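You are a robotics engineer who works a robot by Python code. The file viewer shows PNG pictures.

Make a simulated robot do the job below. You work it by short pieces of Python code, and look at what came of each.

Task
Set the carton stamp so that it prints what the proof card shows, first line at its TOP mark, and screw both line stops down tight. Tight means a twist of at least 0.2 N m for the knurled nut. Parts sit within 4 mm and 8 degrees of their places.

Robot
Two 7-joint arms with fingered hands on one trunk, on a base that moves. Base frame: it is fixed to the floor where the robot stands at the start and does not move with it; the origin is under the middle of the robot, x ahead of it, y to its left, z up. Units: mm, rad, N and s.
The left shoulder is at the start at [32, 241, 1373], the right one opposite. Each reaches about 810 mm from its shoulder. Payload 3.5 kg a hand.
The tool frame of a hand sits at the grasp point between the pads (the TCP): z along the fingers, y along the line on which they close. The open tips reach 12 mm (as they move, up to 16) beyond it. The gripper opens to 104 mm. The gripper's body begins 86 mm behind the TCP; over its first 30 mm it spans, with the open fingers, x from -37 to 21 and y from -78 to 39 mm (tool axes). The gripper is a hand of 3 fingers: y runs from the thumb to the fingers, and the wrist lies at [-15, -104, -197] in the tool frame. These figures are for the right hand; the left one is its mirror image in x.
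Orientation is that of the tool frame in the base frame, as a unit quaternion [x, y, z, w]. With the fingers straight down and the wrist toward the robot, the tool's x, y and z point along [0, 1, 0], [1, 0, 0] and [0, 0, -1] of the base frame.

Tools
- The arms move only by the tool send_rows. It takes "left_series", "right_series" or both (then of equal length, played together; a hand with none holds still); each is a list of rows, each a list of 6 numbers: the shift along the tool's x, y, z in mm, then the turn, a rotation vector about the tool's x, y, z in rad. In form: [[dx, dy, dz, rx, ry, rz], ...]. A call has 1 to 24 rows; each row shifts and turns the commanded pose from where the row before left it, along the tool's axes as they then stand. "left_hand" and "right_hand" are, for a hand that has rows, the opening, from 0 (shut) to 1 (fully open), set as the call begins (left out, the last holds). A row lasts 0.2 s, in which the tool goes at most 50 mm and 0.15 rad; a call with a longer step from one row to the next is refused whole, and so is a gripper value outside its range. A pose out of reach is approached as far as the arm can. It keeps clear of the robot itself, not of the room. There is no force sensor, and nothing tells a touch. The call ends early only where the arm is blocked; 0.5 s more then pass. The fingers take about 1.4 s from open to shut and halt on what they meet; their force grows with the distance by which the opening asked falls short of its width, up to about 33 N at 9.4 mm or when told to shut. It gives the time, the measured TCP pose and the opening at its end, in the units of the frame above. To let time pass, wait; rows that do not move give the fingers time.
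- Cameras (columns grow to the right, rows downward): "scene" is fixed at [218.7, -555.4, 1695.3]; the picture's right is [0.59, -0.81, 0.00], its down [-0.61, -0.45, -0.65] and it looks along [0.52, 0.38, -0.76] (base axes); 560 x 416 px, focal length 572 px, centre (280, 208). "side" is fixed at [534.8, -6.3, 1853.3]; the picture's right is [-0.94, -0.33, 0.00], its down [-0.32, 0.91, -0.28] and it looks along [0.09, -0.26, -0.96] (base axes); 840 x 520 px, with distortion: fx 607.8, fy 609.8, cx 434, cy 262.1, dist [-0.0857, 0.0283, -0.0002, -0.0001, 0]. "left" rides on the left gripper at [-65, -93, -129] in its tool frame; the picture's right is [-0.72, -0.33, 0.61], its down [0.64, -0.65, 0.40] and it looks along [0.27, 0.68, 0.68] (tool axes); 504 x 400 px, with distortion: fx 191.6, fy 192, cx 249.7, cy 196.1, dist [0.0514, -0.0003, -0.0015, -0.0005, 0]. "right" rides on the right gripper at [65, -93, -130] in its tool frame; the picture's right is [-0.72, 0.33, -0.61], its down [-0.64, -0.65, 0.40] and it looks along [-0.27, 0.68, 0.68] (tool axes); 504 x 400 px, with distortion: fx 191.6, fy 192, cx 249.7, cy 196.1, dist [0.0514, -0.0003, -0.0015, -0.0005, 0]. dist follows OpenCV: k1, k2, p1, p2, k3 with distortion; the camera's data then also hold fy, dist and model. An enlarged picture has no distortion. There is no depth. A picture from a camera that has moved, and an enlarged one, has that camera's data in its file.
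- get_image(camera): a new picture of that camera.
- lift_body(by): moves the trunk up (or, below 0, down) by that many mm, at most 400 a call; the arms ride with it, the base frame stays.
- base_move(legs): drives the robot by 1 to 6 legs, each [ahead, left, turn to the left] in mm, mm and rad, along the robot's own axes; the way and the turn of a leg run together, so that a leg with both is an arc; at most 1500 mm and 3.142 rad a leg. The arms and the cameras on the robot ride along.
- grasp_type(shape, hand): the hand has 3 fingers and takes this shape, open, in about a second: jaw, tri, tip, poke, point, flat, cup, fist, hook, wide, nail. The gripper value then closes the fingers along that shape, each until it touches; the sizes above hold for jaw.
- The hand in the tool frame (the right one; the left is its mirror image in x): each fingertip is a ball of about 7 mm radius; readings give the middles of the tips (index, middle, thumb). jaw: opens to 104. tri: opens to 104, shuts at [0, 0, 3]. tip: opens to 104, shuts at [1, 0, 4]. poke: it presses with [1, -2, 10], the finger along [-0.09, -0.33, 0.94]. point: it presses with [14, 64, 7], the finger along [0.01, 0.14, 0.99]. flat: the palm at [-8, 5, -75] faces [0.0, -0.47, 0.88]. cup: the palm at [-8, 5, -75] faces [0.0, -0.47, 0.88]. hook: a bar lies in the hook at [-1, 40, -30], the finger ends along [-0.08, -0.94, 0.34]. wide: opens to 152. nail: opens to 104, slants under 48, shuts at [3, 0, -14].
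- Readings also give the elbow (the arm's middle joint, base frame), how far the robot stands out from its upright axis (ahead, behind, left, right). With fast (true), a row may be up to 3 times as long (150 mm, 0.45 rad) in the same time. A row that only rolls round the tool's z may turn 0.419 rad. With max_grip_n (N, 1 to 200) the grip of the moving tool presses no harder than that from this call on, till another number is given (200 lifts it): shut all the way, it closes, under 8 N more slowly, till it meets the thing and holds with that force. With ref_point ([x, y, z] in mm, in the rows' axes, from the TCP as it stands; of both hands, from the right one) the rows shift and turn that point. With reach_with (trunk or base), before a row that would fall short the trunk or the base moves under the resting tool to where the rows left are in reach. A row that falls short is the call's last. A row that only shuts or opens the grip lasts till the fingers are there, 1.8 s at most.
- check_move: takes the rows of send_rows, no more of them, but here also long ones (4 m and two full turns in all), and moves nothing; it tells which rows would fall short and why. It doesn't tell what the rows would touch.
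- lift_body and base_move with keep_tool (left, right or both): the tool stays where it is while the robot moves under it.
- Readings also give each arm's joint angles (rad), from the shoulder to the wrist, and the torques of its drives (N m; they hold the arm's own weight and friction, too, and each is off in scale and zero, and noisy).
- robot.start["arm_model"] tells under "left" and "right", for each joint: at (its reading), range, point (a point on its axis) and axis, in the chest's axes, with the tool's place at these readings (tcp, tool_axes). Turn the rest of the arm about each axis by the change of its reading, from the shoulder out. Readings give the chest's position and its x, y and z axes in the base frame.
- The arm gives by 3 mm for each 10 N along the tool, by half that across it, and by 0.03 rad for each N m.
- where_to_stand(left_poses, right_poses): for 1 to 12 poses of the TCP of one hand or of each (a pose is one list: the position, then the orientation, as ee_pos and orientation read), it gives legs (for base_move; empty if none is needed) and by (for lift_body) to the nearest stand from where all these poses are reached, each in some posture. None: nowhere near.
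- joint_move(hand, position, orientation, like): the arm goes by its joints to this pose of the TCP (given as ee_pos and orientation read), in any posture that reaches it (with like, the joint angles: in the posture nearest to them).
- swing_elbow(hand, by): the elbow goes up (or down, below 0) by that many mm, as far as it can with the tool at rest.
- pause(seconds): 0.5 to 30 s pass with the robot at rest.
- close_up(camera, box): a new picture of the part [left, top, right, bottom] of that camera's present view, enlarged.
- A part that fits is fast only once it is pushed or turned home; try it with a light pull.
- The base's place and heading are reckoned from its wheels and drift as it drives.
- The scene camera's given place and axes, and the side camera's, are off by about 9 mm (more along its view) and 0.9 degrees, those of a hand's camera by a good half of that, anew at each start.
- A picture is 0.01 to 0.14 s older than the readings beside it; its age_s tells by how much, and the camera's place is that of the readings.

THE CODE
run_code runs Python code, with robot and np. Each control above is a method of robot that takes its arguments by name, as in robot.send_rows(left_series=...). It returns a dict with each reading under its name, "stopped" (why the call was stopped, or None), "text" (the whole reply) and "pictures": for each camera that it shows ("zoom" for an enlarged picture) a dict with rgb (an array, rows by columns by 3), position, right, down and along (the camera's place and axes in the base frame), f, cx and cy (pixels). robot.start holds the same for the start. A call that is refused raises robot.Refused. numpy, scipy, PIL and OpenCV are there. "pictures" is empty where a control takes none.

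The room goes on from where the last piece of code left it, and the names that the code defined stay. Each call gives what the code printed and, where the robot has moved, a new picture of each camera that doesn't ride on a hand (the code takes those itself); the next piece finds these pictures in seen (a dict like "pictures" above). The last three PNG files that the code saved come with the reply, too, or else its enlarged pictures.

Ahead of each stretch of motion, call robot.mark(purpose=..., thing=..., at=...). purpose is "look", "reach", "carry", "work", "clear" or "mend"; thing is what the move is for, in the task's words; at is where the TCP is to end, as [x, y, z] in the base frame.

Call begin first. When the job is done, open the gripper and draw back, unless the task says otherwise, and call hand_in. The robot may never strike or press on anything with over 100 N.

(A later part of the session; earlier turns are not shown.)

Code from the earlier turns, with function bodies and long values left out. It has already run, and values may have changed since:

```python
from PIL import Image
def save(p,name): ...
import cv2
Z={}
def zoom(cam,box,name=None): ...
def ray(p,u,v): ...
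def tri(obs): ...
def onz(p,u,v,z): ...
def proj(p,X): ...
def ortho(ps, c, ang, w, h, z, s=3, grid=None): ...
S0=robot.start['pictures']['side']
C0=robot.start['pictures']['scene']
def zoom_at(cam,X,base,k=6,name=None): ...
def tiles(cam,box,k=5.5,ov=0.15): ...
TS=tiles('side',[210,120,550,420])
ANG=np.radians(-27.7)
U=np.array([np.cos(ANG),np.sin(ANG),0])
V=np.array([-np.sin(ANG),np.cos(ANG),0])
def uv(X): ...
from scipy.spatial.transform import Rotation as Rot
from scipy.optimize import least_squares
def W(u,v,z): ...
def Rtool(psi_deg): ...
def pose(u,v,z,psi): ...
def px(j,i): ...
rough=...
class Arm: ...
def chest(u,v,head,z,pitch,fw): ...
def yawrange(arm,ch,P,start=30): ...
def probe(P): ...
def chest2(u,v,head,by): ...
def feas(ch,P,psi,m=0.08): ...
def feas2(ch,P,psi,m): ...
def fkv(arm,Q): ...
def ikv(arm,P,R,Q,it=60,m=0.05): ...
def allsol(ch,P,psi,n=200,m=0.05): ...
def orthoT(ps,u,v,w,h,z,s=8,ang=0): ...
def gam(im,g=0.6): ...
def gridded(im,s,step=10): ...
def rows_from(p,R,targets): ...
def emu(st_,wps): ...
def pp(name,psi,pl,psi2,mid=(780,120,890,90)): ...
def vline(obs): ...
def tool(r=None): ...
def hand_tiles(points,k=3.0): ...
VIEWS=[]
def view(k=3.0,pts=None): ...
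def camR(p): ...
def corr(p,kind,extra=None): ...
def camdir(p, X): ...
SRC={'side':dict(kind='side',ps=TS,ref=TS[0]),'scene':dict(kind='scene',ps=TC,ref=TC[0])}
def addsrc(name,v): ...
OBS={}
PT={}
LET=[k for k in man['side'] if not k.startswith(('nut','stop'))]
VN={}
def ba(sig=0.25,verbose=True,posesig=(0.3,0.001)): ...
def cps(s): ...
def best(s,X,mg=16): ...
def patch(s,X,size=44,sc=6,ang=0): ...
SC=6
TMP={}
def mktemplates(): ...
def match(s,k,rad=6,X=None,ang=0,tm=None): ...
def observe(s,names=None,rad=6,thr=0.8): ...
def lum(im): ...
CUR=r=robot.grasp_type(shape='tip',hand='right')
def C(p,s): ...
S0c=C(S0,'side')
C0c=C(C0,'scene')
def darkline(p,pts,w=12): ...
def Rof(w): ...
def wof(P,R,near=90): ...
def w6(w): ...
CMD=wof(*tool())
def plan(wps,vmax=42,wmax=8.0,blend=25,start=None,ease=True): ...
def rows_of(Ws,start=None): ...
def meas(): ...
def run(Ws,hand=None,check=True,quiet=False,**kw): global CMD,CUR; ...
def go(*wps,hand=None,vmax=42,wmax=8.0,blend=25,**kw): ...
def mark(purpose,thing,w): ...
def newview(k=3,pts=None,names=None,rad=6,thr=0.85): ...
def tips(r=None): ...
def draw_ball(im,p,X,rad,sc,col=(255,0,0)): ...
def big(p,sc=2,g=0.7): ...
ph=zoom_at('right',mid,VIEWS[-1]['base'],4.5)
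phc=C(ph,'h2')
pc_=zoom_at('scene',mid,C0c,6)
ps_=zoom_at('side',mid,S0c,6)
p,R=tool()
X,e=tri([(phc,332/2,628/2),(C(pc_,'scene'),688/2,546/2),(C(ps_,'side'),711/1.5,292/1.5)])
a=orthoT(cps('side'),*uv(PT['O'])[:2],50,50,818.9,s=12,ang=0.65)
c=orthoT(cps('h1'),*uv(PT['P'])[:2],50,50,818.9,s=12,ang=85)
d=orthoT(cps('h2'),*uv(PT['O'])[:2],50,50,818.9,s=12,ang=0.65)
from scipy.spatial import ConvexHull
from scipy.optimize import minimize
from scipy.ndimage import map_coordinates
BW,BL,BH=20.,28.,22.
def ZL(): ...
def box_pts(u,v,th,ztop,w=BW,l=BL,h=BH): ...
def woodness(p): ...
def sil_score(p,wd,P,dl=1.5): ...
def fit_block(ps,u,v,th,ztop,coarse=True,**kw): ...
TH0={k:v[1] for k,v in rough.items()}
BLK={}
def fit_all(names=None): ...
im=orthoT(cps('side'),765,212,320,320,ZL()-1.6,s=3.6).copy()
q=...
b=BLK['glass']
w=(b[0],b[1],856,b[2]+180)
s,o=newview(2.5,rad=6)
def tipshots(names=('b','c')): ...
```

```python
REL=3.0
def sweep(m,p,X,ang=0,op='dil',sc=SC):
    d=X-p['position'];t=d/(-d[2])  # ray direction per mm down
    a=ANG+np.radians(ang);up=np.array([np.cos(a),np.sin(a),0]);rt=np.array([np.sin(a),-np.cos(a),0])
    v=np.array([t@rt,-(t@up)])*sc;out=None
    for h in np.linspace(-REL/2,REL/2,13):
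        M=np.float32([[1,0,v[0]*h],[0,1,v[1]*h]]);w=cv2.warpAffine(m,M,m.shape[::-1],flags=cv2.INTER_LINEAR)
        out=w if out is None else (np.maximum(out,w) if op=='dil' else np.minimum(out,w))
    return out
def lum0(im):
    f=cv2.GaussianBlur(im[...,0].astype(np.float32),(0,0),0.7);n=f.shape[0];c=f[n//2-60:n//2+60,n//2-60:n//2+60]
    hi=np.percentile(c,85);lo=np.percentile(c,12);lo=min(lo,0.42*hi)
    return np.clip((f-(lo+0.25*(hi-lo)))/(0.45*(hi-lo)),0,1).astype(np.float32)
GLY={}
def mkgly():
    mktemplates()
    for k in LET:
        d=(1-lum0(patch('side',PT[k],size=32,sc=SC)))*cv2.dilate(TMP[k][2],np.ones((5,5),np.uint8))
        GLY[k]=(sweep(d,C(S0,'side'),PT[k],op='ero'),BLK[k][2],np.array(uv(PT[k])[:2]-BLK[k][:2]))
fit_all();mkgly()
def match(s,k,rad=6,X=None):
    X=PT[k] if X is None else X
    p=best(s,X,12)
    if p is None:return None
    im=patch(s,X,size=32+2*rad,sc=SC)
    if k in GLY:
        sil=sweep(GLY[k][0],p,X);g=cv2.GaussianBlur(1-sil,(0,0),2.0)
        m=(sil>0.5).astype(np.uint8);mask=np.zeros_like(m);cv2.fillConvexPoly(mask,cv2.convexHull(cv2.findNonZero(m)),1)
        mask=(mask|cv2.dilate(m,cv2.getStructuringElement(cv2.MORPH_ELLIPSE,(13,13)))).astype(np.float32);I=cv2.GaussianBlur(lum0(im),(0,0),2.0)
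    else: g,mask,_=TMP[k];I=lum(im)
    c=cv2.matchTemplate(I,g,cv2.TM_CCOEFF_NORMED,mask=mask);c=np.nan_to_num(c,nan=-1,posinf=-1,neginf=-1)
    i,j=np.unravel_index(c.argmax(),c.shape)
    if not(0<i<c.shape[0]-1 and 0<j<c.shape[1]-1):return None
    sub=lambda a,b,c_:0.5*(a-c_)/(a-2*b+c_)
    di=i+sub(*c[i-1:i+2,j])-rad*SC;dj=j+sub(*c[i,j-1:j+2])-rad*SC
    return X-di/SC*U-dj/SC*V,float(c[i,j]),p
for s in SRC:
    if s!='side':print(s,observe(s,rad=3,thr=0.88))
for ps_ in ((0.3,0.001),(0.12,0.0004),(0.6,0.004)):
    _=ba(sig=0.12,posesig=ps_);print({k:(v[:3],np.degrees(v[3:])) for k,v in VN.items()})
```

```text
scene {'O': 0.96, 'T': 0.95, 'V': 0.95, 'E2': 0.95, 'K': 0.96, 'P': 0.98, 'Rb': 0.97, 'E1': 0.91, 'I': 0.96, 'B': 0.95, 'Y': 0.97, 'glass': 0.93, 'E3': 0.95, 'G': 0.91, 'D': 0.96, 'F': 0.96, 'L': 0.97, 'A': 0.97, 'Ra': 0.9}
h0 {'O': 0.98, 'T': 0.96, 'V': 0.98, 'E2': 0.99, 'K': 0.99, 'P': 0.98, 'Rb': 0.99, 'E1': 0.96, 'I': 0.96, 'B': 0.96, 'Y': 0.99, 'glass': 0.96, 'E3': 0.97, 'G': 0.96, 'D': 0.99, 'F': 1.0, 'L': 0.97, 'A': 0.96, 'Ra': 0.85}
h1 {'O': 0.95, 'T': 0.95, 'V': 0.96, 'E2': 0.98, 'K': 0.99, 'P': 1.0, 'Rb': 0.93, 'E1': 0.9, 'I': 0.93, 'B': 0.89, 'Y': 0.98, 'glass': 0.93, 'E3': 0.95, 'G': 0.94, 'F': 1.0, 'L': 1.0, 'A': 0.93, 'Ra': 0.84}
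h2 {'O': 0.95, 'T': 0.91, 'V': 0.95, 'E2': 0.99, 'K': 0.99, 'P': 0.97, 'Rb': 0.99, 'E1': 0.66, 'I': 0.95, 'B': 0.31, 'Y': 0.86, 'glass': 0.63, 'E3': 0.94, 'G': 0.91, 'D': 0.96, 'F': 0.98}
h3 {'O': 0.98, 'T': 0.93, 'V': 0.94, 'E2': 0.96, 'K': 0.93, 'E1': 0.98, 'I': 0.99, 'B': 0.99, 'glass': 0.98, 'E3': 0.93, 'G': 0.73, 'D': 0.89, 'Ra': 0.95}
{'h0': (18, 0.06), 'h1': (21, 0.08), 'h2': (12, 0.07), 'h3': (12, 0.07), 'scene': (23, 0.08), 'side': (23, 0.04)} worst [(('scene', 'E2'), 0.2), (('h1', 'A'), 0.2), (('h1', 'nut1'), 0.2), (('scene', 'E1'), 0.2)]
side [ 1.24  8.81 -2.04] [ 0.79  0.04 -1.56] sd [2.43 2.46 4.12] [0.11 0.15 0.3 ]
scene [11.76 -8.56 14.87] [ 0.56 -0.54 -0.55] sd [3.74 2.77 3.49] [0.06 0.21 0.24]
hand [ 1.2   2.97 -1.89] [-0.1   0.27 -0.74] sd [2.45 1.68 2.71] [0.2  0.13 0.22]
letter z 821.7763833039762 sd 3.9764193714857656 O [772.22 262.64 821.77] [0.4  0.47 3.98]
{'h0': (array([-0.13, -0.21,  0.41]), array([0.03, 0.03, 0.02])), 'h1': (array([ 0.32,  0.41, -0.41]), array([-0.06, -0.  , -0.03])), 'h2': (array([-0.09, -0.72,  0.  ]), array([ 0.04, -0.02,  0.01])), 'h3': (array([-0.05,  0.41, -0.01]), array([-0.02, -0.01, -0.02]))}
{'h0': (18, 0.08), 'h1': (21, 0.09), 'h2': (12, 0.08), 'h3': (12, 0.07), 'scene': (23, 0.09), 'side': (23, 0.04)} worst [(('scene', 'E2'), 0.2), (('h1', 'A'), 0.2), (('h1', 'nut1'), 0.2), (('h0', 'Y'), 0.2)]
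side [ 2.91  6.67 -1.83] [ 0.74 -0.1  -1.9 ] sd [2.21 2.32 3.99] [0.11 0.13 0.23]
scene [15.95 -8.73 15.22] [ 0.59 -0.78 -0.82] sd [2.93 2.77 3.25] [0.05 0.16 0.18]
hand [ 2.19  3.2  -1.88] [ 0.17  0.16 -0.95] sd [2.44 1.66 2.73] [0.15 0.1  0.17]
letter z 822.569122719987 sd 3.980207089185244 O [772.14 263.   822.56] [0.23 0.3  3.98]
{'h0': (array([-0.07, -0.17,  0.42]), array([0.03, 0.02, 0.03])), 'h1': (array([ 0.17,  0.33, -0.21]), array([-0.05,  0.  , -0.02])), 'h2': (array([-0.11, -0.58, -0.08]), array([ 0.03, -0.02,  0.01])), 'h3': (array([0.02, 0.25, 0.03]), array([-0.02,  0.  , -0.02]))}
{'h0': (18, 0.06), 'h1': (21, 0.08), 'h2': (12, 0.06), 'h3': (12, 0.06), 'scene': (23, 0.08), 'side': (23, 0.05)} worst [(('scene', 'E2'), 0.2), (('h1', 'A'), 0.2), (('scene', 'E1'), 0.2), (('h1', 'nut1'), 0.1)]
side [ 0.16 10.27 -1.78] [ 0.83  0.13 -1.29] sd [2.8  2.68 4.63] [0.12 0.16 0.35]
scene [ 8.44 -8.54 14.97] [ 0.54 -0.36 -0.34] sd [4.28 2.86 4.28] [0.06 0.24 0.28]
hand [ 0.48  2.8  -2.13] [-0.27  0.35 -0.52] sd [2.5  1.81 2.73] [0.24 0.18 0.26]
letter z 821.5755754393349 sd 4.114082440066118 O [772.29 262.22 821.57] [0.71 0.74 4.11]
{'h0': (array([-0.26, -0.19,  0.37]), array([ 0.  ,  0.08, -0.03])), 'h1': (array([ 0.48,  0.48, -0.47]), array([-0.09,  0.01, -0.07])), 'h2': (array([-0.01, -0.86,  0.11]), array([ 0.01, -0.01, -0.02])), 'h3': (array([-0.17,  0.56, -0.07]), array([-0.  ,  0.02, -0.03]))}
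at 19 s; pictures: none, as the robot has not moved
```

```python
_=ba(sig=0.12,posesig=(0.5,0.002));fit_all();print(BLK['glass'],ZL())
p2,R2=VIEWS[2]['tool']
X,e=tri([(C(ph,'h2'),547/2,187/2),(C(pc_,'scene'),436/2,326/2),(C(ps_,'side'),526/1.5,549/1.5)]);print('index',R2.T@(X-p2),e)
X,e=tri([(C(ph,'h2'),332/2,628/2),(C(pc_,'scene'),688/2,546/2),(C(ps_,'side'),711/1.5,292/1.5)]);print('thumb',R2.T@(X-p2),e)
# enlarged crops of the tips for a careful look
def crop(p,X,half=16,out=500):
    d=np.linalg.norm(X-p['position']);a=(X-p['position'])/d;r_=np.cross(a,[0,0,1.]);r_/=np.linalg.norm(r_);dn=np.cross(a,r_)
    g=(np.mgrid[:out,:out]-out/2)*2*half/out;P=X+g[1][...,None]*r_+g[0][...,None]*dn;q=proj(p,P).astype(np.float32)
    im=gam(cv2.remap(np.ascontiguousarray(p['rgb']),q[...,0],q[...,1],cv2.INTER_CUBIC),0.7).copy()
    cv2.circle(im,(out//2,out//2),int(7*out/2/half),(255,0,0),1,cv2.LINE_AA);return gridded(im,out/2/half,5)
T2=tips(VIEWS[2]['r'])
Image.fromarray(np.concatenate([np.concatenate([crop(q,T2[i]-[0,0,6],out=420) for q in (C(ph,'h2'),C(pc_,'scene'),C(ps_,'side'))],1) for i in (0,2)],0)).save('a.png')
```

```text
{'h0': (18, 0.06), 'h1': (21, 0.08), 'h2': (12, 0.06), 'h3': (12, 0.06), 'scene': (23, 0.08), 'side': (23, 0.04)} worst [(('scene', 'E2'), 0.2), (('h1', 'A'), 0.2), (('scene', 'E1'), 0.2), (('h1', 'nut1'), 0.2)]
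side [ 0.36  9.86 -1.88] [ 0.82  0.11 -1.36] sd [2.64 2.59 4.43] [0.11 0.16 0.34]
scene [ 9.22 -8.51 14.96] [ 0.55 -0.4  -0.39] sd [4.15 2.82 3.98] [0.06 0.23 0.27]
hand [ 0.66  2.84 -2.05] [-0.24  0.35 -0.59] sd [2.48 1.75 2.72] [0.22 0.15 0.24]
letter z 821.5997138062305 sd 4.0544443214661765 O [772.28 262.35 821.59] [0.59 0.64 4.05]
[826.52 334.97 -37.34] 821.5998422377712
Traceback (most recent call last):
  File "code39", line 4, in <module>
    X,e=tri([(C(ph,'h2'),547/2,187/2),(C(pc_,'scene'),436/2,326/2),(C(ps_,'side'),526/1.5,549/1.5)]);print('index',R2.T@(X-p2),e)
                                                                    ~^^^^^^^^^^^^
  File "code32", line 2, in C
    def C(p,s): return corr(p,SRC[s]['kind'],VN.get(s))
                       ~~~~^^^^^^^^^^^^^^^^^^^^^^^^^^^^
  File "code29", line 6, in corr
    R=camR(p);q=dict(p);q['position']=np.array(p['position'])+R@c[:3];R2=R@Rot.from_rotvec(c[3:]).as_matrix()
  File "code29", line 2, in camR
    def camR(p): return Rot.from_matrix(np.stack([p['right'],p['down'],p['along']],1)).as_matrix()
                                                  ~^^^^^^^^^
TypeError: tuple indices must be integers or slices, not str
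at 19 s; pictures: none, as the robot has not moved
```

```python
def crop(p,X,half=16,out=500,ball=True):
    d=np.linalg.norm(X-p['position']);a=(X-p['position'])/d;r_=np.cross(a,[0,0,1.]);r_/=np.linalg.norm(r_);dn=np.cross(a,r_)
    g=(np.mgrid[:out,:out]-out/2)*2*half/out;P=X+g[1][...,None]*r_+g[0][...,None]*dn;q=proj(p,P).astype(np.float32)
    im=gam(cv2.remap(np.ascontiguousarray(p['rgb']),q[...,0],q[...,1],cv2.INTER_CUBIC),0.7).copy()
    if ball:cv2.circle(im,(out//2,out//2),int(7*out/2/half),(255,0,0),1,cv2.LINE_AA)
    return gridded(im,out/2/half,5)
T2=tips(VIEWS[2]['r']);T3=tips()
sd_=C(zoom_at('side',(T3[0]+T3[2])/2,S0c,6),'side')
Image.fromarray(np.concatenate([np.concatenate([crop(q,T[i]-[0,0,6],out=420) for q,T in ((C(ph,'h2'),T2),(C(pc_,'scene'),T2),(sd_,T3))],1) for i in (0,2)],0)).save('a.png')
```

```text
at 19 s; pictures: a.png
```

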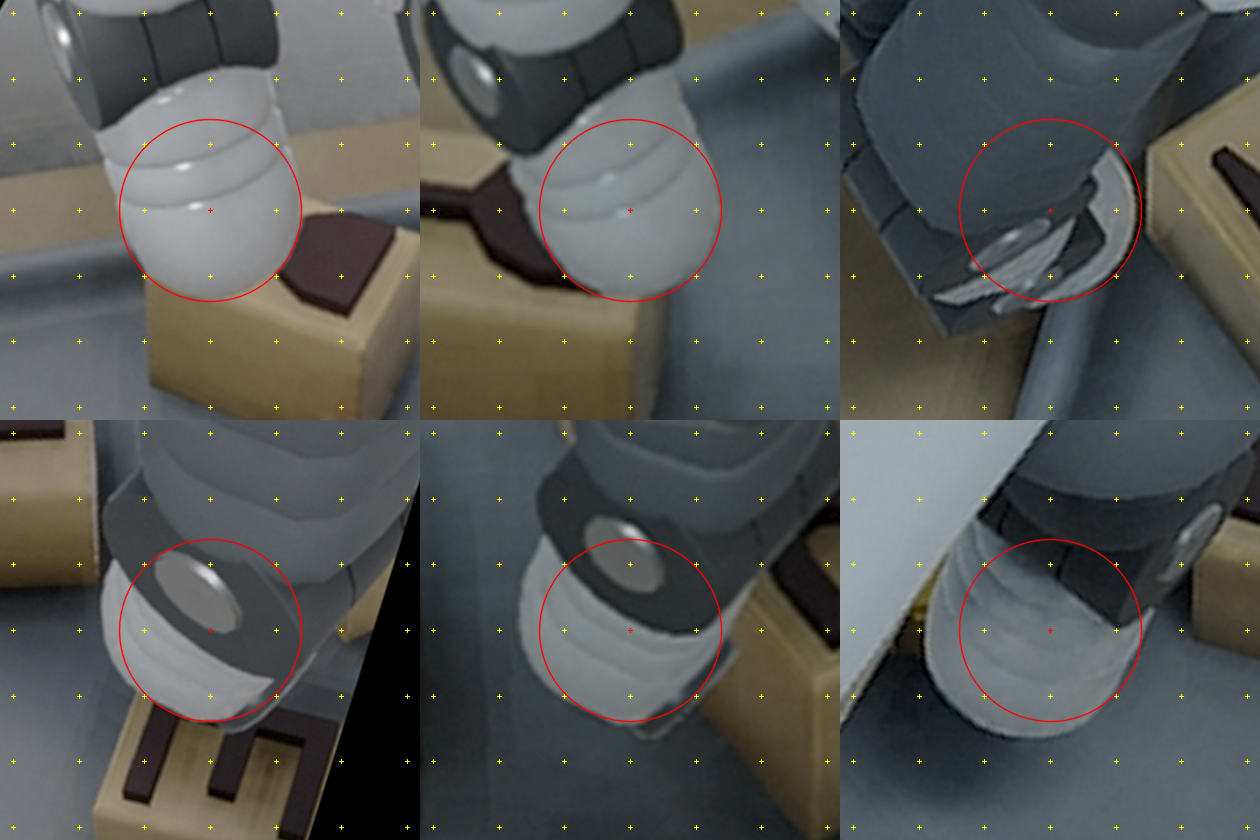

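```python
ims=[]
for s,vi in (('h0',0),('h1',1)):
    T=tips(VIEWS[vi]['r'])
    ims.append(np.concatenate([crop(best(s,T[i]-[0,0,6],6),T[i]-[0,0,6],out=400) for i in (0,1,2)],1))
Image.fromarray(np.concatenate(ims,0)).save('a.png')
```

```text
at 19 s; pictures: a.png
```

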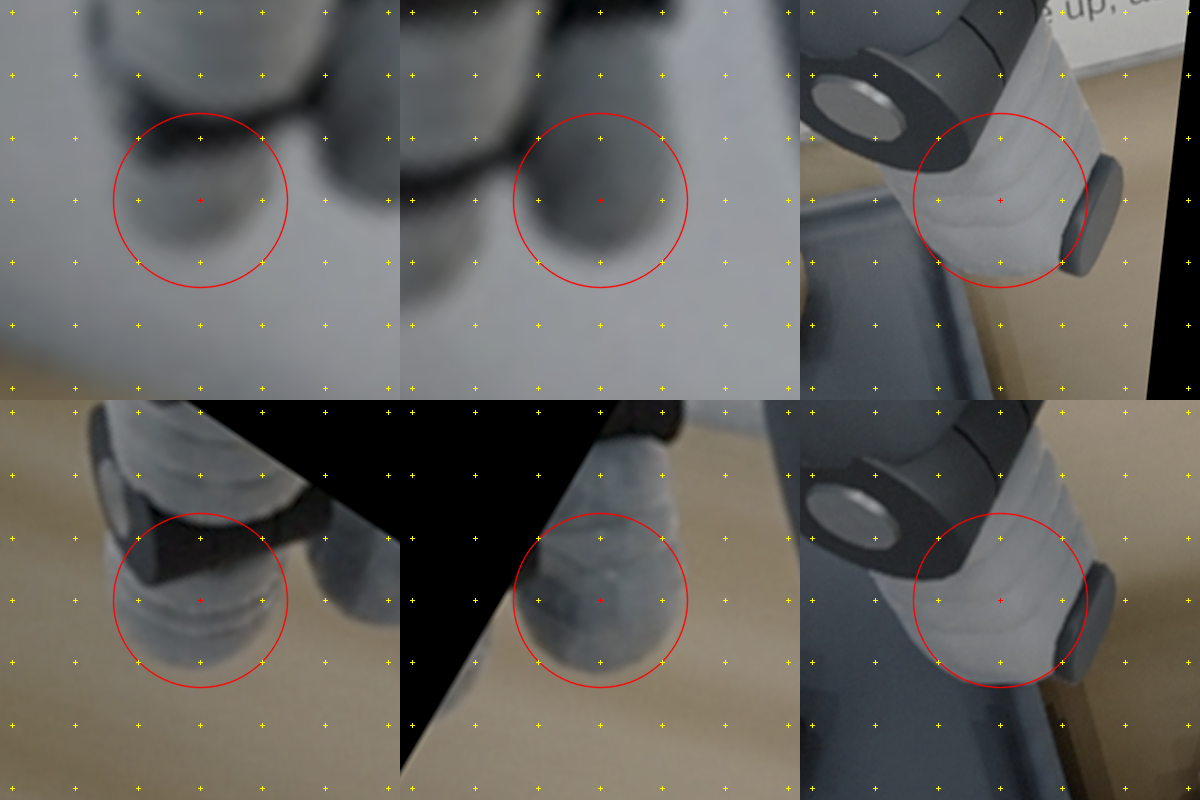

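```python
def err(): return meas()-CMD
def ff(w,k=1.0):
    e=err();e[3:]*=0.7;return w6(w)-k*e
def grip(hand,n=1,**kw): run([CMD]*n,hand=hand,check=False,**kw)
b=BLK['glass'];ZG=ZL()+2.4
tg=(b[0],b[1],ZG,b[2]+180);mark('reach','glass type',tg)
t=ff(tg);go((*t[:2],t[2]+16,*t[3:]),t,hand=0.37,vmax=14,blend=6)
def handshot(name=None,k=3.5,dz=12,sc=2):
    base=robot.get_image(camera='right')['pictures']['right'];p,R=tool()
    z=C2(zoom_at('right',p+R@[0,0,dz],C2(base),k))
    if name:Image.fromarray(big(z,sc)).save(name+'.png')
    return z
def C2(p): return corr(p,'hand')
handshot('a')
grip(0.0,max_grip_n=10);print(CUR['right_fingertips'])
handshot('b')
sd_=C(zoom_at('side',W(*tg[:3]),S0c,6),'side');Image.fromarray(big(sd_,1.5)).save('c.png')
```

```text
t20.6 n 4 at [827.63 334.79 824.8  142.77  -0.4    0.11] err [ 0.2   1.15 -0.6   0.13 -0.29 -0.01] w 37.0 [0.2, 27.6, 3.8] [-0.2, -27.0, 2.7]
t22.1 n 1 at [827.72 334.61 824.7  142.66  -0.4    0.11] err [ 0.29  0.97 -0.7   0.02 -0.29 -0.01] w 17.3 [-0.8, 17.2, 5.3] [0.6, -19.9, 3.7]
[[-0.8, 17.2, 5.3], [-8.6, -4.3, -53.4], [0.6, -19.9, 3.7]]
at 22 s; pictures: scene, side, a.png, b.png, c.png
```

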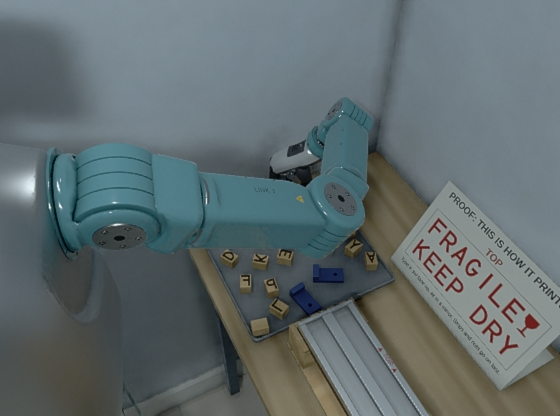

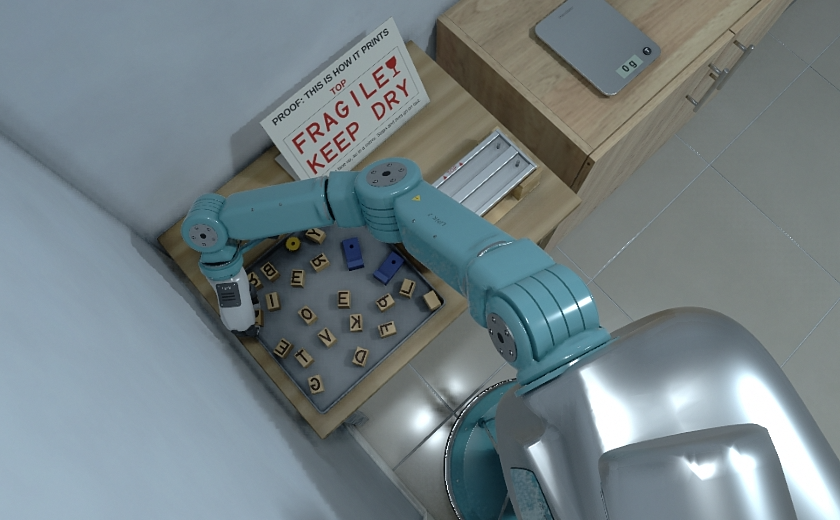

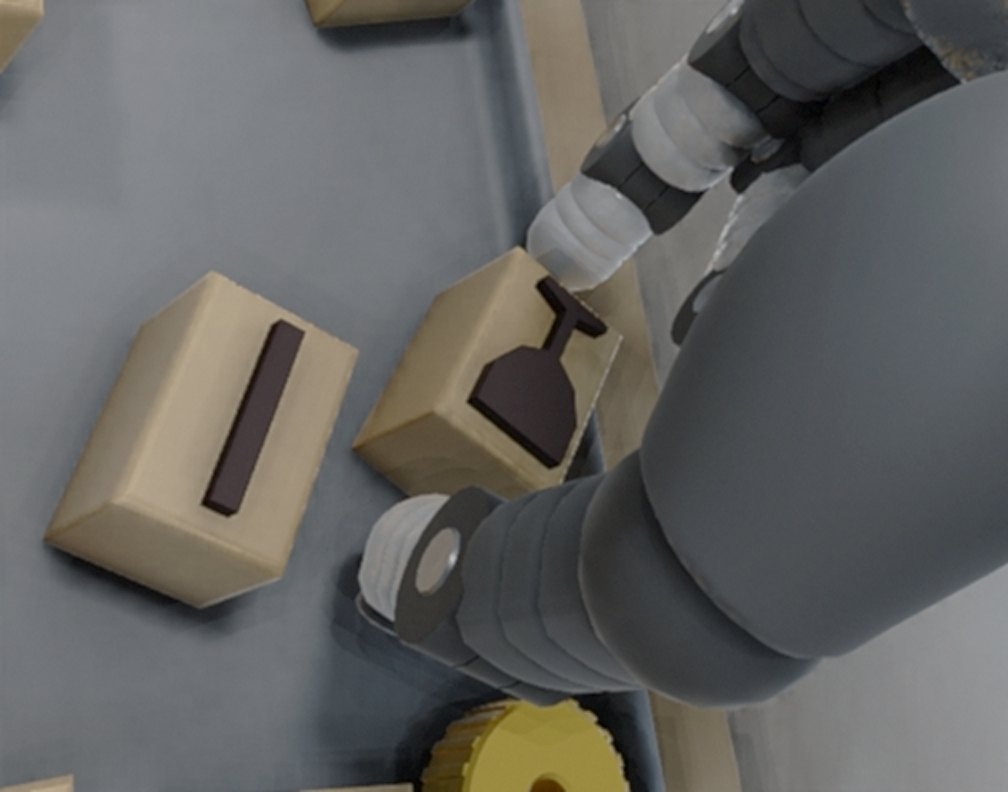

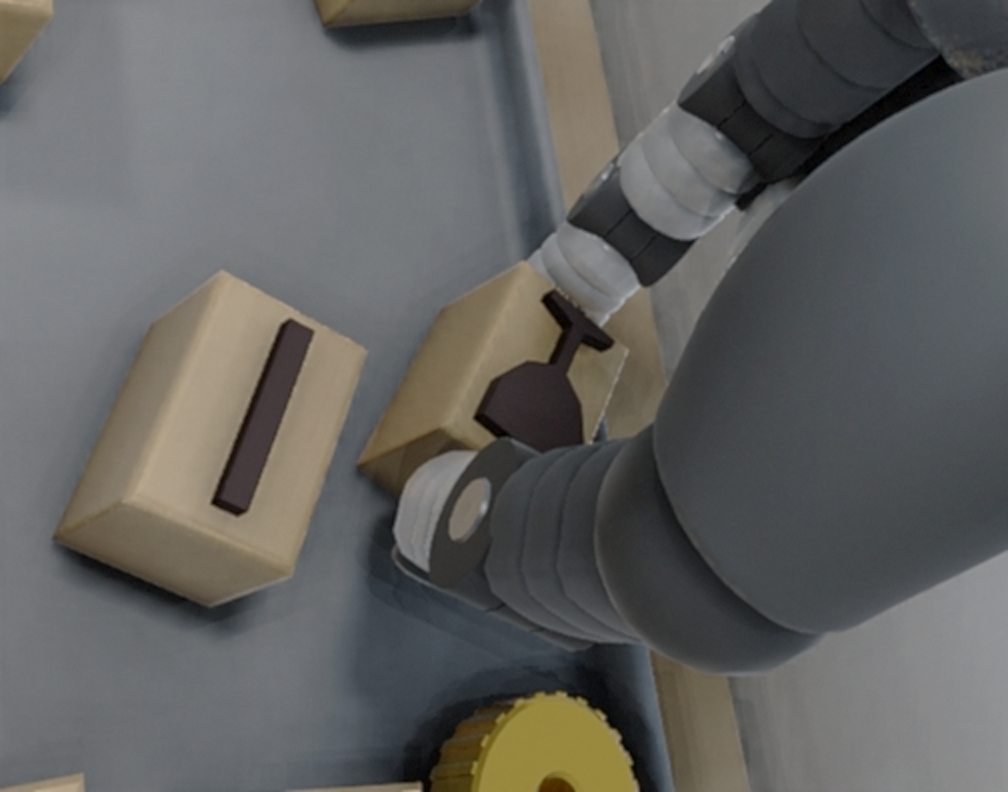

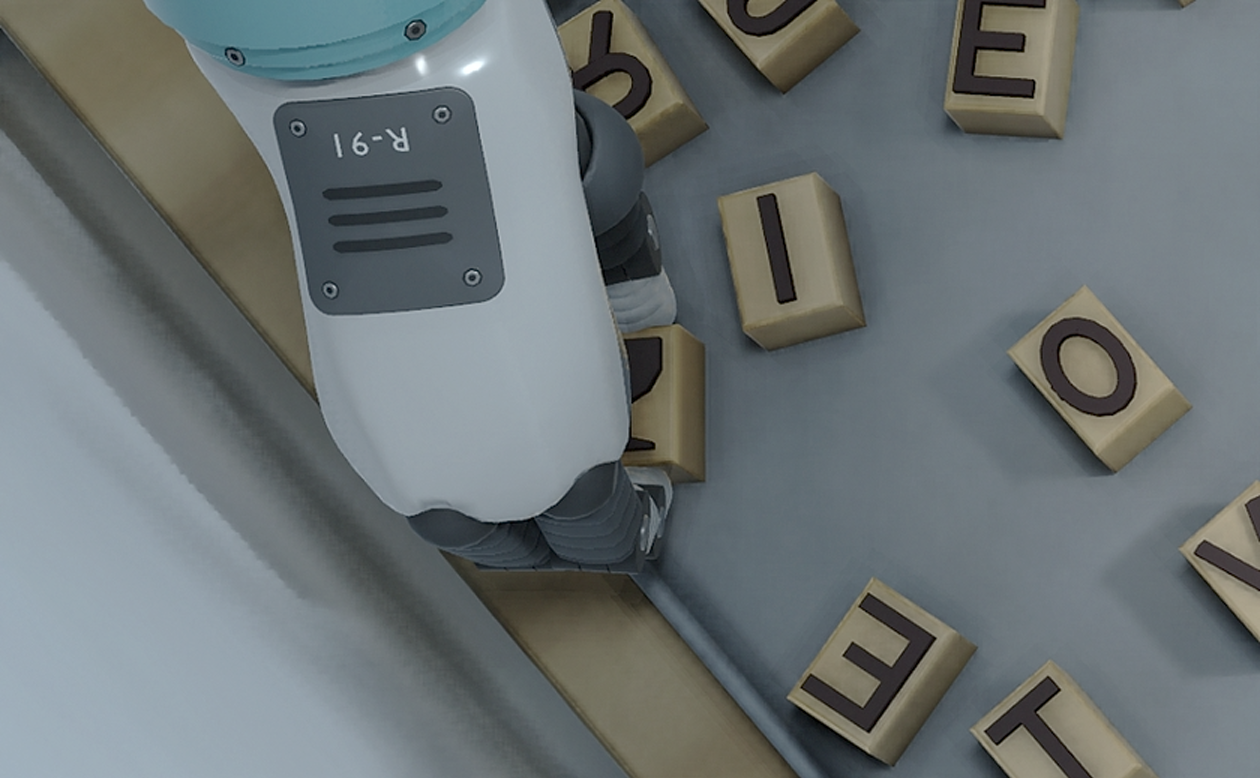

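```python
# triangle centroids of the TOP mark -> holder top height
def red_cent(s,X,size=14,ps=None):
    im=ortho(ps or cps(s),X[:2],ANG,size,size,X[2],12).astype(np.float32);m=np.clip((im[...,0]/(im[...,1]+im[...,2]+1)*2-1.15)/0.5,0,1)
    yy,xx=np.mgrid[:m.shape[0],:m.shape[1]];n=m.shape[0]/2
    return X-((yy*m).sum()/m.sum()-n)/12*U-((xx*m).sum()/m.sum()-n)/12*V,m.sum()/144
for nm,X in (('triL',W(787,-72,876)),('triR',W(787,-110,876))):
    for it in range(3):
        ob=[]
        for s in ('side','scene'):
            Y,a=red_cent(s,X);p=cps(s)[0];ob.append((p,*proj(p,Y)));OBS[(s,nm)]=camdir(p,Y)
        X,e=tri(ob)
    PT[nm]=X;print(nm,uv(X),e,a)
ZT=(PT['triL'][2]+PT['triR'][2])/2
hd=PT['triL']-PT['triR'];print('yaw',np.degrees(np.arctan2(hd@V,hd@U))-90)
a=orthoT(cps('side'),735,-92,260,120,ZT,s=5.2)
Image.fromarray(gridded(a,5.2)).save('a.png')
# profiles across the channels
for s in ('side','scene'):
  for vv in (0,-60,-150):
    im=orthoT(cps(s),735,vv,12,120,ZT,s=10,ang=0).astype(float).mean((1,2));g=np.gradient(cv2.GaussianBlur(im[:,None],(0,0),1.5)[:,0])
    from scipy.signal import find_peaks
    pk=find_peaks(np.abs(g),height=0.9)[0];print(s,vv,[(round(735+60-i/10,1),round(g[i],1)) for i in pk].__repr__().replace('np.float64',''))
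```

```text
triL [785.94 -69.59 878.96] [0.1332102002652575, 0.1332102002652339] 31.08923
triR [ 786.61 -107.79  879.  ] [0.12959248108158652, 0.1295924810816552] 30.04382
yaw 1.004427840146917
side 0 [((791.6), (-1.3)), ((791.0), (5.5)), ((790.0), (8.3)), ((782.3), (-2.2)), ((781.7), (18.6)), ((780.9), (-25.6)), ((780.1), (1.9)), ((779.4), (-3.4)), ((778.2), (-2.6)), ((777.6), (14.0)), ((777.0), (-1.3)), ((754.6), (-1.2)), ((750.6), (-10.2)), ((750.1), (4.9)), ((749.5), (11.2)), ((748.9), (-1.5)), ((734.2), (-2.0)), ((733.6), (17.8)), ((732.8), (-24.8)), ((732.1), (1.5)), ((731.3), (-3.6)), ((730.4), (-3.2)), ((729.8), (17.2)), ((729.2), (-1.5)), ((703.2), (1.0)), ((702.6), (-13.3)), ((702.0), (3.8)), ((701.3), (11.8)), ((693.7), (-2.3)), ((693.1), (15.3)), ((692.5), (-24.2)), ((691.7), (1.3)), ((689.7), (1.0)), ((689.1), (-17.7)), ((688.6), (3.2)), ((686.9), (7.4)), ((679.5), (1.2)), ((678.6), (-3.6)), ((676.8), (2.7)), ((676.3), (-1.9))]
side -60 [((792.1), (3.9)), ((791.1), (7.5)), ((783.4), (-2.3)), ((782.8), (19.7)), ((781.9), (-26.6)), ((781.3), (2.3)), ((780.5), (-3.5)), ((779.3), (-2.4)), ((778.7), (12.5)), ((778.1), (-1.2)), ((755.8), (-1.1)), ((751.7), (-6.9)), ((751.2), (3.7)), ((750.5), (9.7)), ((750.0), (-0.9)), ((735.3), (-2.1)), ((734.7), (18.2)), ((733.8), (-26.4)), ((733.1), (2.1)), ((732.4), (-3.6)), ((731.5), (-3.0)), ((730.9), (15.5)), ((730.3), (-1.6)), ((705.5), (-1.2)), ((703.7), (-9.5)), ((703.1), (3.4)), ((702.4), (12.5)), ((701.8), (-1.2)), ((694.7), (-2.4)), ((694.2), (17.1)), ((693.4), (-27.3)), ((692.7), (1.6)), ((690.7), (1.3)), ((690.2), (-15.2)), ((689.6), (3.7)), ((687.9), (-1.5)), ((687.3), (15.3)), ((686.7), (-1.4)), ((681.1), (1.1))]
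side -150 [((793.8), (7.5)), ((792.8), (6.0)), ((785.1), (-2.4)), ((784.5), (20.6)), ((783.6), (-28.6)), ((783.0), (3.2)), ((782.1), (-3.6)), ((781.0), (-2.3)), ((780.3), (10.5)), ((779.7), (-1.0)), ((757.5), (-1.2)), ((755.2), (-1.1)), ((753.4), (-3.6)), ((752.8), (4.0)), ((752.2), (7.1)), ((736.9), (-2.2)), ((736.3), (19.5)), ((735.5), (-27.5)), ((734.8), (3.1)), ((734.1), (-3.7)), ((733.2), (-2.5)), ((732.6), (11.9)), ((732.0), (-1.2)), ((709.4), (-1.0)), ((707.4), (-1.4)), ((705.3), (-4.5)), ((704.7), (3.4)), ((704.0), (8.9)), ((703.4), (-1.0)), ((696.4), (-2.0)), ((695.8), (18.3)), ((695.0), (-27.8)), ((694.3), (2.3)), ((693.7), (-1.0)), ((691.8), (-10.8)), ((691.2), (2.1)), ((690.8), (-1.2)), ((689.5), (-1.8)), ((688.9), (7.5)), ((688.4), (-1.0)), ((684.8), (1.4))]
scene 0 [((794.5), (2.0)), ((792.5), (-1.0)), ((791.0), (4.4)), ((790.2), (3.8)), ((782.0), (8.3)), ((781.3), (-9.6)), ((779.4), (-2.9)), ((777.8), (-1.3)), ((777.1), (6.9)), ((754.6), (-0.9)), ((752.1), (-1.2)), ((750.7), (-2.7)), ((749.7), (4.6)), ((733.9), (6.3)), ((733.2), (-9.5)), ((731.3), (-2.6)), ((730.1), (-1.8)), ((729.4), (9.3)), ((708.7), (-1.0)), ((704.3), (-1.5)), ((702.6), (-5.4)), ((702.1), (3.4)), ((701.5), (5.6)), ((695.9), (-4.5)), ((694.1), (-1.4)), ((693.4), (1.0)), ((692.7), (-4.6)), ((690.1), (1.1)), ((688.6), (-1.4)), ((688.1), (1.1)), ((685.2), (1.0)), ((683.8), (-1.3))]
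scene -60 [((792.2), (5.6)), ((791.3), (4.4)), ((783.7), (-0.9)), ((783.1), (11.9)), ((782.4), (-11.9)), ((780.5), (-2.6)), ((778.9), (-1.5)), ((778.3), (7.7)), ((757.7), (-1.0)), ((755.5), (-0.9)), ((753.2), (-1.7)), ((751.8), (-2.8)), ((750.7), (5.7)), ((735.0), (9.7)), ((734.4), (-11.5)), ((732.4), (-2.6)), ((731.2), (-1.8)), ((730.5), (9.6)), ((709.5), (-0.9)), ((705.3), (-1.5)), ((703.7), (-5.9)), ((702.6), (7.7)), ((694.5), (7.4)), ((693.8), (-12.4)), ((689.6), (-10.8)), ((689.0), (1.4)), ((686.0), (9.9)), ((685.4), (-0.9))]
scene -150 [((793.9), (5.7)), ((792.9), (5.2)), ((784.8), (15.3)), ((784.1), (-14.4)), ((782.2), (-2.6)), ((780.6), (-1.6)), ((779.9), (8.9)), ((759.0), (-1.0)), ((757.0), (-0.9)), ((754.8), (-1.7)), ((753.4), (-3.4)), ((752.4), (7.1)), ((736.6), (13.8)), ((736.0), (-13.9)), ((734.1), (-2.6)), ((732.9), (-2.1)), ((732.2), (11.6)), ((706.8), (-0.9)), ((705.2), (-1.4))]
at 22 s; pictures: a.png
```

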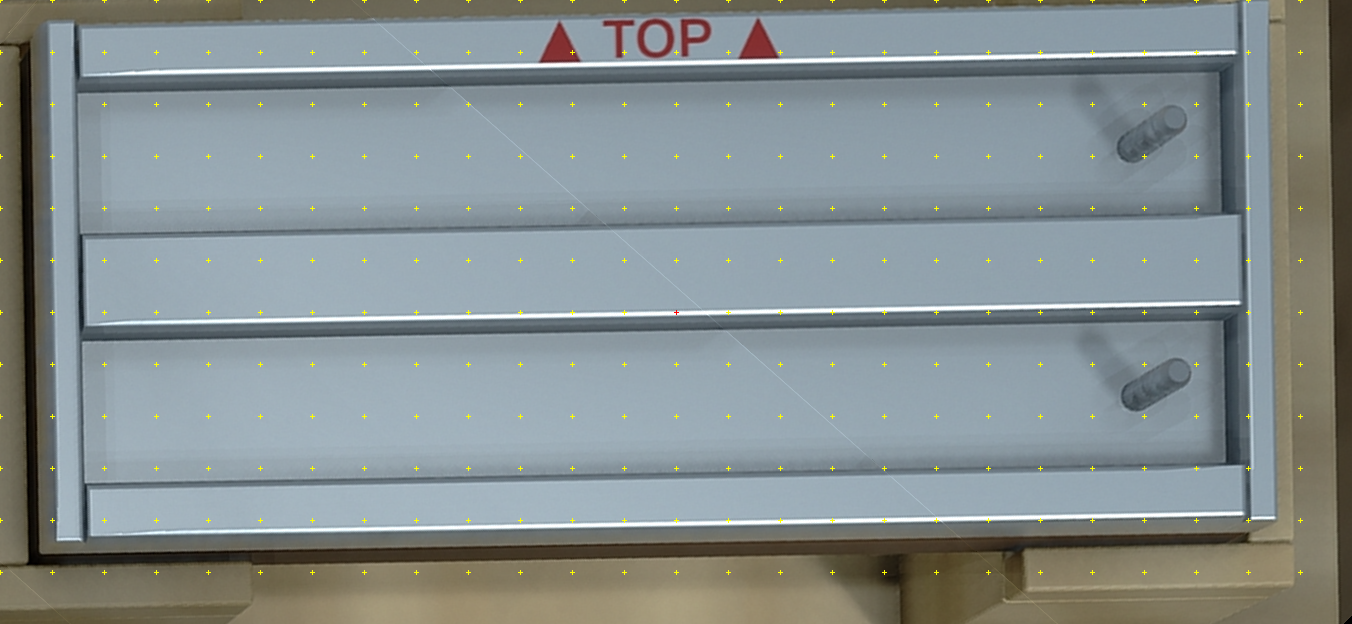

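```python
GONE={'glass'}
def here(): return [k for k in LET if k not in GONE]
def draw_box(im,p,P,sc,col=(255,0,0)):
    q=np.round(proj(p,P)*sc*16+(sc-1)*8).astype(np.int32)
    for a,b in [(0,1),(1,2),(2,3),(3,0),(4,5),(5,6),(6,7),(7,4),(0,4),(1,5),(2,6),(3,7)]:
        cv2.line(im,tuple(q[a].tolist()),tuple(q[b].tolist()),col,1,cv2.LINE_AA,4)
    return im
s,o=newview(2.5,pts=[PT[k] for k in here()],names=here(),rad=3,thr=0.9);print(s,o);_=ba(sig=0.12,posesig=(0.5,0.002));print(VN[s])
fit_all([k for k in BLK if k not in GONE])
p,R=tool();zh=C(zoom_at('right',p+R@[0,0,14],C(VIEWS[-1]['base'],s),5),s);zs=C(zoom_at('side',p,S0c,6),'side')
zt=ZL()-1.6;b=BLK['glass']+[1.2,-0.9,0]
xh=fit_block([zh],*b,zt);xs=fit_block([zs],*b,zt,coarse=False);print(BLK['glass'],xh,xs)
Image.fromarray(draw_box(big(zh),zh,box_pts(*xh,zt),2)).save('a.png')
Image.fromarray(draw_box(big(zs,2),zs,box_pts(*xh,zt),2)[300:800,600:1100]).save('b.png')
print('in tool',R.T@(W(*xh[:2],zt)-p),xh[2]+180-meas()[3])
```

```text
h4 {'O': 0.98, 'T': 0.91, 'V': 0.95, 'E2': 0.95, 'K': 0.95, 'E1': 0.99, 'I': 0.99, 'B': 0.98, 'E3': 0.9, 'G': 0.83, 'D': 0.91, 'Ra': 0.87}
{'h0': (18, 0.06), 'h1': (21, 0.08), 'h2': (12, 0.07), 'h3': (12, 0.05), 'h4': (10, 0.06), 'scene': (25, 0.08), 'side': (25, 0.05)} worst [(('scene', 'E2'), 0.2), (('h1', 'nut1'), 0.2), (('h1', 'A'), 0.2), (('scene', 'E1'), 0.2)]
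side [-0.09  9.73 -1.04] [ 0.81  0.14 -1.42] sd [2.41 2.5  4.29] [0.11 0.15 0.34]
scene [ 9.13 -8.14 16.17] [ 0.57 -0.41 -0.43] sd [4.19 2.75 3.79] [0.05 0.23 0.27]
hand [ 0.44  2.78 -2.11] [-0.22  0.35 -0.64] sd [2.48 1.72 2.72] [0.22 0.15 0.24]
letter z 821.9836445600966 sd 3.996736978247158 O [771.89 262.22 821.96] [0.49 0.57 4.  ]
[-0.24  0.43 -0.13 -0.    0.   -0.  ]
[826.52 334.97 -37.34] [827.48 334.78 -36.92] [828.63 334.14 -36.84]
in tool [0.03 0.32 4.31] 0.4234080763451402
at 22 s; pictures: a.png, b.png
```

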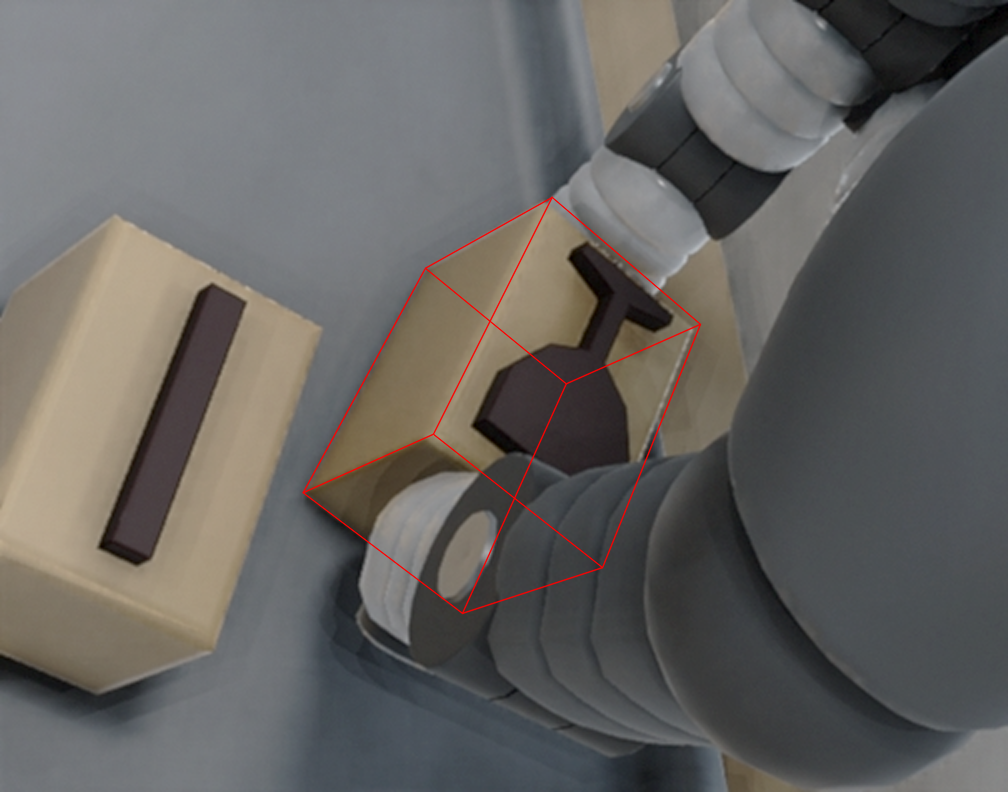

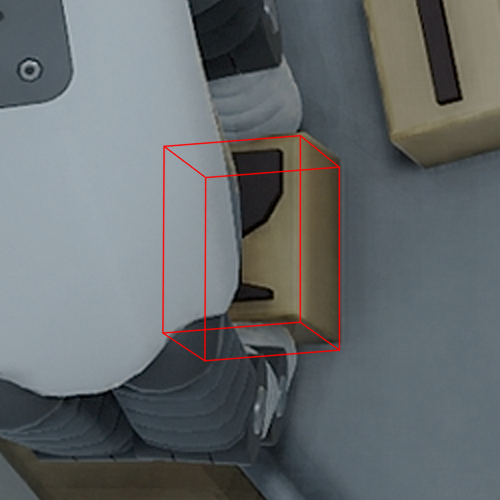

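```python
# block frame: x = letter up, y = letter left, z up, origin = middle of wood top
def Tblk(u,v,th,z):
    a=ANG+np.radians(th);return W(u,v,z),Rot.from_euler('z',a).as_matrix()
GP={}
def mkglyphpts():
    for k,(m,th,off) in GLY.items():
        if k in GP:continue
        mm=cv2.GaussianBlur(m,(0,0),1.2);cs,_=cv2.findContours((mm>0.5).astype(np.uint8),cv2.RETR_LIST,cv2.CHAIN_APPROX_NONE)
        P=np.concatenate([c[::4,0] for c in cs if len(c)>20]).astype(float);gy,gx=np.gradient(cv2.GaussianBlur(m,(0,0),2.0))
        n=-np.c_[map_coordinates(gx,P.T[::-1],order=1),map_coordinates(gy,P.T[::-1],order=1)];n/=np.linalg.norm(n,axis=1)[:,None]+1e-9
        for _ in range(3):
            val=map_coordinates(mm,P.T[::-1],order=1);P+=n*np.clip((val-0.5)/0.3,-1,1)[:,None]
        N=m.shape[0]/2;q=np.c_[-(P[:,1]-N)/SC+off[0],-(P[:,0]-N)/SC+off[1]];nq=np.c_[-n[:,1],-n[:,0]]
        t=np.radians(th);Rm=np.array([[np.cos(t),np.sin(t)],[-np.sin(t),np.cos(t)]]);GP[k]=(q@Rm.T,nq@Rm.T)
mkglyphpts()
BV=np.array([[a*BL/2,b*BW/2,-dz] for dz in(0,BH) for a,b in((1,1),(1,-1),(-1,-1),(-1,1))])
def feats(p):
    f=cv2.GaussianBlur(p['rgb'].astype(np.float32),(0,0),0.6)
    return dict(r=f[...,0],c=(f[...,0]-f[...,2])/(f.sum(2)+20)*3,f=f)
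def samp(a,q): return map_coordinates(a,np.moveaxis(q[...,::-1],-1,0),order=1,mode='nearest')
def edge_obs(p,F,k,t,R,rad):
    cam=R.T@(p['position']-t);out=[];ppm=p['f']/np.linalg.norm(cam);h,w=F['r'].shape
    q=proj(p,t+BV@R.T);hv=ConvexHull(q).vertices;X=[];N=[];ty=[]
    for a,b in zip(hv,np.roll(hv,-1)):
        L=np.linalg.norm(q[b]-q[a]);n=int(L/ppm/1.0)
        if n<3:continue
        for f in np.linspace(0.1,0.9,n):X.append(BV[a]+(BV[b]-BV[a])*f);N.append([(q[b]-q[a])[1]/L,-(q[b]-q[a])[0]/L]);ty.append(0)
    if k in GP:
        P,n=GP[k];front=np.sum(n*(cam[:2]-P),1)>0;P3=np.c_[P,np.where(front,0.1,REL+0.1)];tg=np.c_[-n[:,1],n[:,0],np.zeros(len(n))]
        q0=proj(p,t+P3@R.T);dq=proj(p,t+(P3+tg*0.1)@R.T)-q0;nn=np.c_[dq[:,1],-dq[:,0]];nn/=np.linalg.norm(nn,axis=1)[:,None]
        nn*=np.sign(np.sum(nn*(proj(p,t+(P3+np.c_[n,np.zeros(len(n))]*0.1)@R.T)-q0),1))[:,None]
        X+=list(P3);N+=list(nn);ty+=[1]*len(P3)
    X=np.array(X);N=np.array(N);ty=np.array(ty);q0=proj(p,t+X@R.T)
    d=max(1.5,0.35*ppm);ss=np.arange(-rad*ppm,rad*ppm+0.01,0.25);Q=q0[:,None]+ss[None,:,None]*N[:,None];D=d*N[:,None]
    ri,ro,ci,co=samp(F['r'],Q-D),samp(F['r'],Q+D),samp(F['c'],Q-D),samp(F['c'],Q+D)
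    ri2,ro2,ci2,co2=samp(F['r'],Q-2*D),samp(F['r'],Q+2*D),samp(F['c'],Q-2*D),samp(F['c'],Q+2*D)
    cw=np.percentile(samp(F['c'],proj(p,t+(np.random.default_rng(0).uniform(-1,1,(200,3))*[13,9,0])@R.T)),80)
    ok0=(ci2>0.5*cw)&(co2<0.3*cw);ok1=(co2>0.55*cw)&(ri2<0.6*ro2)&(ci2>-0.06)
    e=1.0*N[:,None]
    g0=np.linalg.norm(np.stack([samp(F['f'][...,i],Q-e)-samp(F['f'][...,i],Q+e) for i in range(3)],-1),axis=-1)*ok0
    g1=(samp(F['r'],Q+e)-samp(F['r'],Q-e))*ok1
    g=np.where(ty[:,None]==0,g0,g1);i=g.argmax(1);good=(g.max(1)>5)&(i>0)&(i<len(ss)-1)&(q0>3).all(1)&(q0<[w-4,h-4]).all(1)
    return X[good],N[good],(q0+ss[i][:,None]*N)[good],ty[good],ppm
def fit6(ps,k,t,R,sig=(2,2,2,0.05,0.05,0.05),rads=(2.5,1.2,0.7,0.5),Fs=None):
    Fs=Fs or [feats(p) for p in ps];t0,R0=t.copy(),R.copy();x=np.zeros(6);sig=np.array(sig,float)
    for rad in rads:
        t,R=t0+R0@x[:3],R0@Rot.from_rotvec(x[3:]).as_matrix()
        ob=[edge_obs(p,F,k,t,R,rad) for p,F in zip(ps,Fs)]
        def f(x):
            t,R=t0+R0@x[:3],R0@Rot.from_rotvec(x[3:]).as_matrix()
            e=np.concatenate([np.sum((proj(p,t+X@R.T)-q)*N,1)/ppm for p,(X,N,q,ty,ppm) in zip(ps,ob) if len(X)] or [np.zeros(1)])
            c=max(0.12,rad/5);return np.r_[np.sign(e)*np.sqrt(np.log1p((e/c)**2))*c/0.25,x/sig]
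        x=least_squares(f,x,x_scale=[1,1,1,.05,.05,.05]).x
    t,R=t0+R0@x[:3],R0@Rot.from_rotvec(x[3:]).as_matrix()
    inf=[(int((ty==0).sum()),int((ty==1).sum()),round(float(np.median(np.abs(np.sum((proj(p,t+X@R.T)-q)*N,1)))/ppm),2) if len(X) else -1) for p,(X,N,q,ty,ppm) in zip(ps,ob)]
    return t,R,inf,ob
def desc(t,R):
    up=R[:,2];return np.r_[uv(t),np.degrees(np.arctan2(R[:,0]@V,R[:,0]@U)),np.degrees(up@U),np.degrees(up@V)]
def show(p,t,R,ob=None,sc=2,half=32):
    im=draw_box(big(p,sc),p,t+BV@R.T,sc)
    if ob is not None:
        for q,y in zip(ob[2],ob[3]):cv2.circle(im,tuple(np.round(q*sc+(sc-1)/2).astype(int).tolist()),1,(0,255,0) if y else (0,255,255),-1)
    c=proj(p,t-R[:,2]*8)*sc;hp=half*p['f']/np.linalg.norm(t-p['position'])*sc
    return cv2.warpAffine(im,np.float32([[300/hp,0,300-c[0]*300/hp],[0,300/hp,300-c[1]*300/hp]]),(600,600),flags=cv2.INTER_AREA)
for k in ('I','O','E1'):
    t,R=Tblk(*BLK[k],zt);ps=[best(x,PT[k],20) for x in ('side','scene','h4','h2')];ps=[p for p in ps if p]
    t,R,inf,ob=fit6(ps,k,t,R);print(k,BLK[k],desc(t,R),inf)
t,R=Tblk(*xh,zt)
for ps in ([zh],[zs],[zh,zs]):
    t1,R1,inf,ob=fit6(ps,'glass',t,R);print(desc(t1,R1),inf)
Image.fromarray(np.concatenate([show(zh,t1,R1,ob[0]),show(zs,t1,R1,ob[1])],1)).save('a.png')
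```

```text
I [831.87 293.76 -26.07] [831.66 293.91 819.91 -26.3   -0.4   -0.31] [(108, 66, 0.18), (85, 34, 0.08), (102, 66, 0.11), (70, 36, 0.14)]
O [772.23 262.51   1.08] [772.17 262.49 820.75   1.04  -0.32  -0.41] [(92, 134, 0.05), (70, 105, 0.17), (88, 104, 0.16), (91, 90, 0.17)]
E1 [836.29 234.59 134.99] [836.2  234.53 820.67 134.94   0.66  -1.38] [(91, 132, 0.14), (70, 97, 0.13), (141, 131, 0.09), (68, 86, 0.13)]
[827.11 336.69 817.26 -36.74   0.64  -0.51] [(49, 75, 0.06)]
[828.13 334.02 820.35 -37.03  -0.05   0.08] [(42, 41, 0.04)]
[828.08 334.03 820.35 -36.77   0.39  -0.26] [(55, 74, 0.22), (41, 40, 0.04)]
at 22 s; pictures: a.png
```

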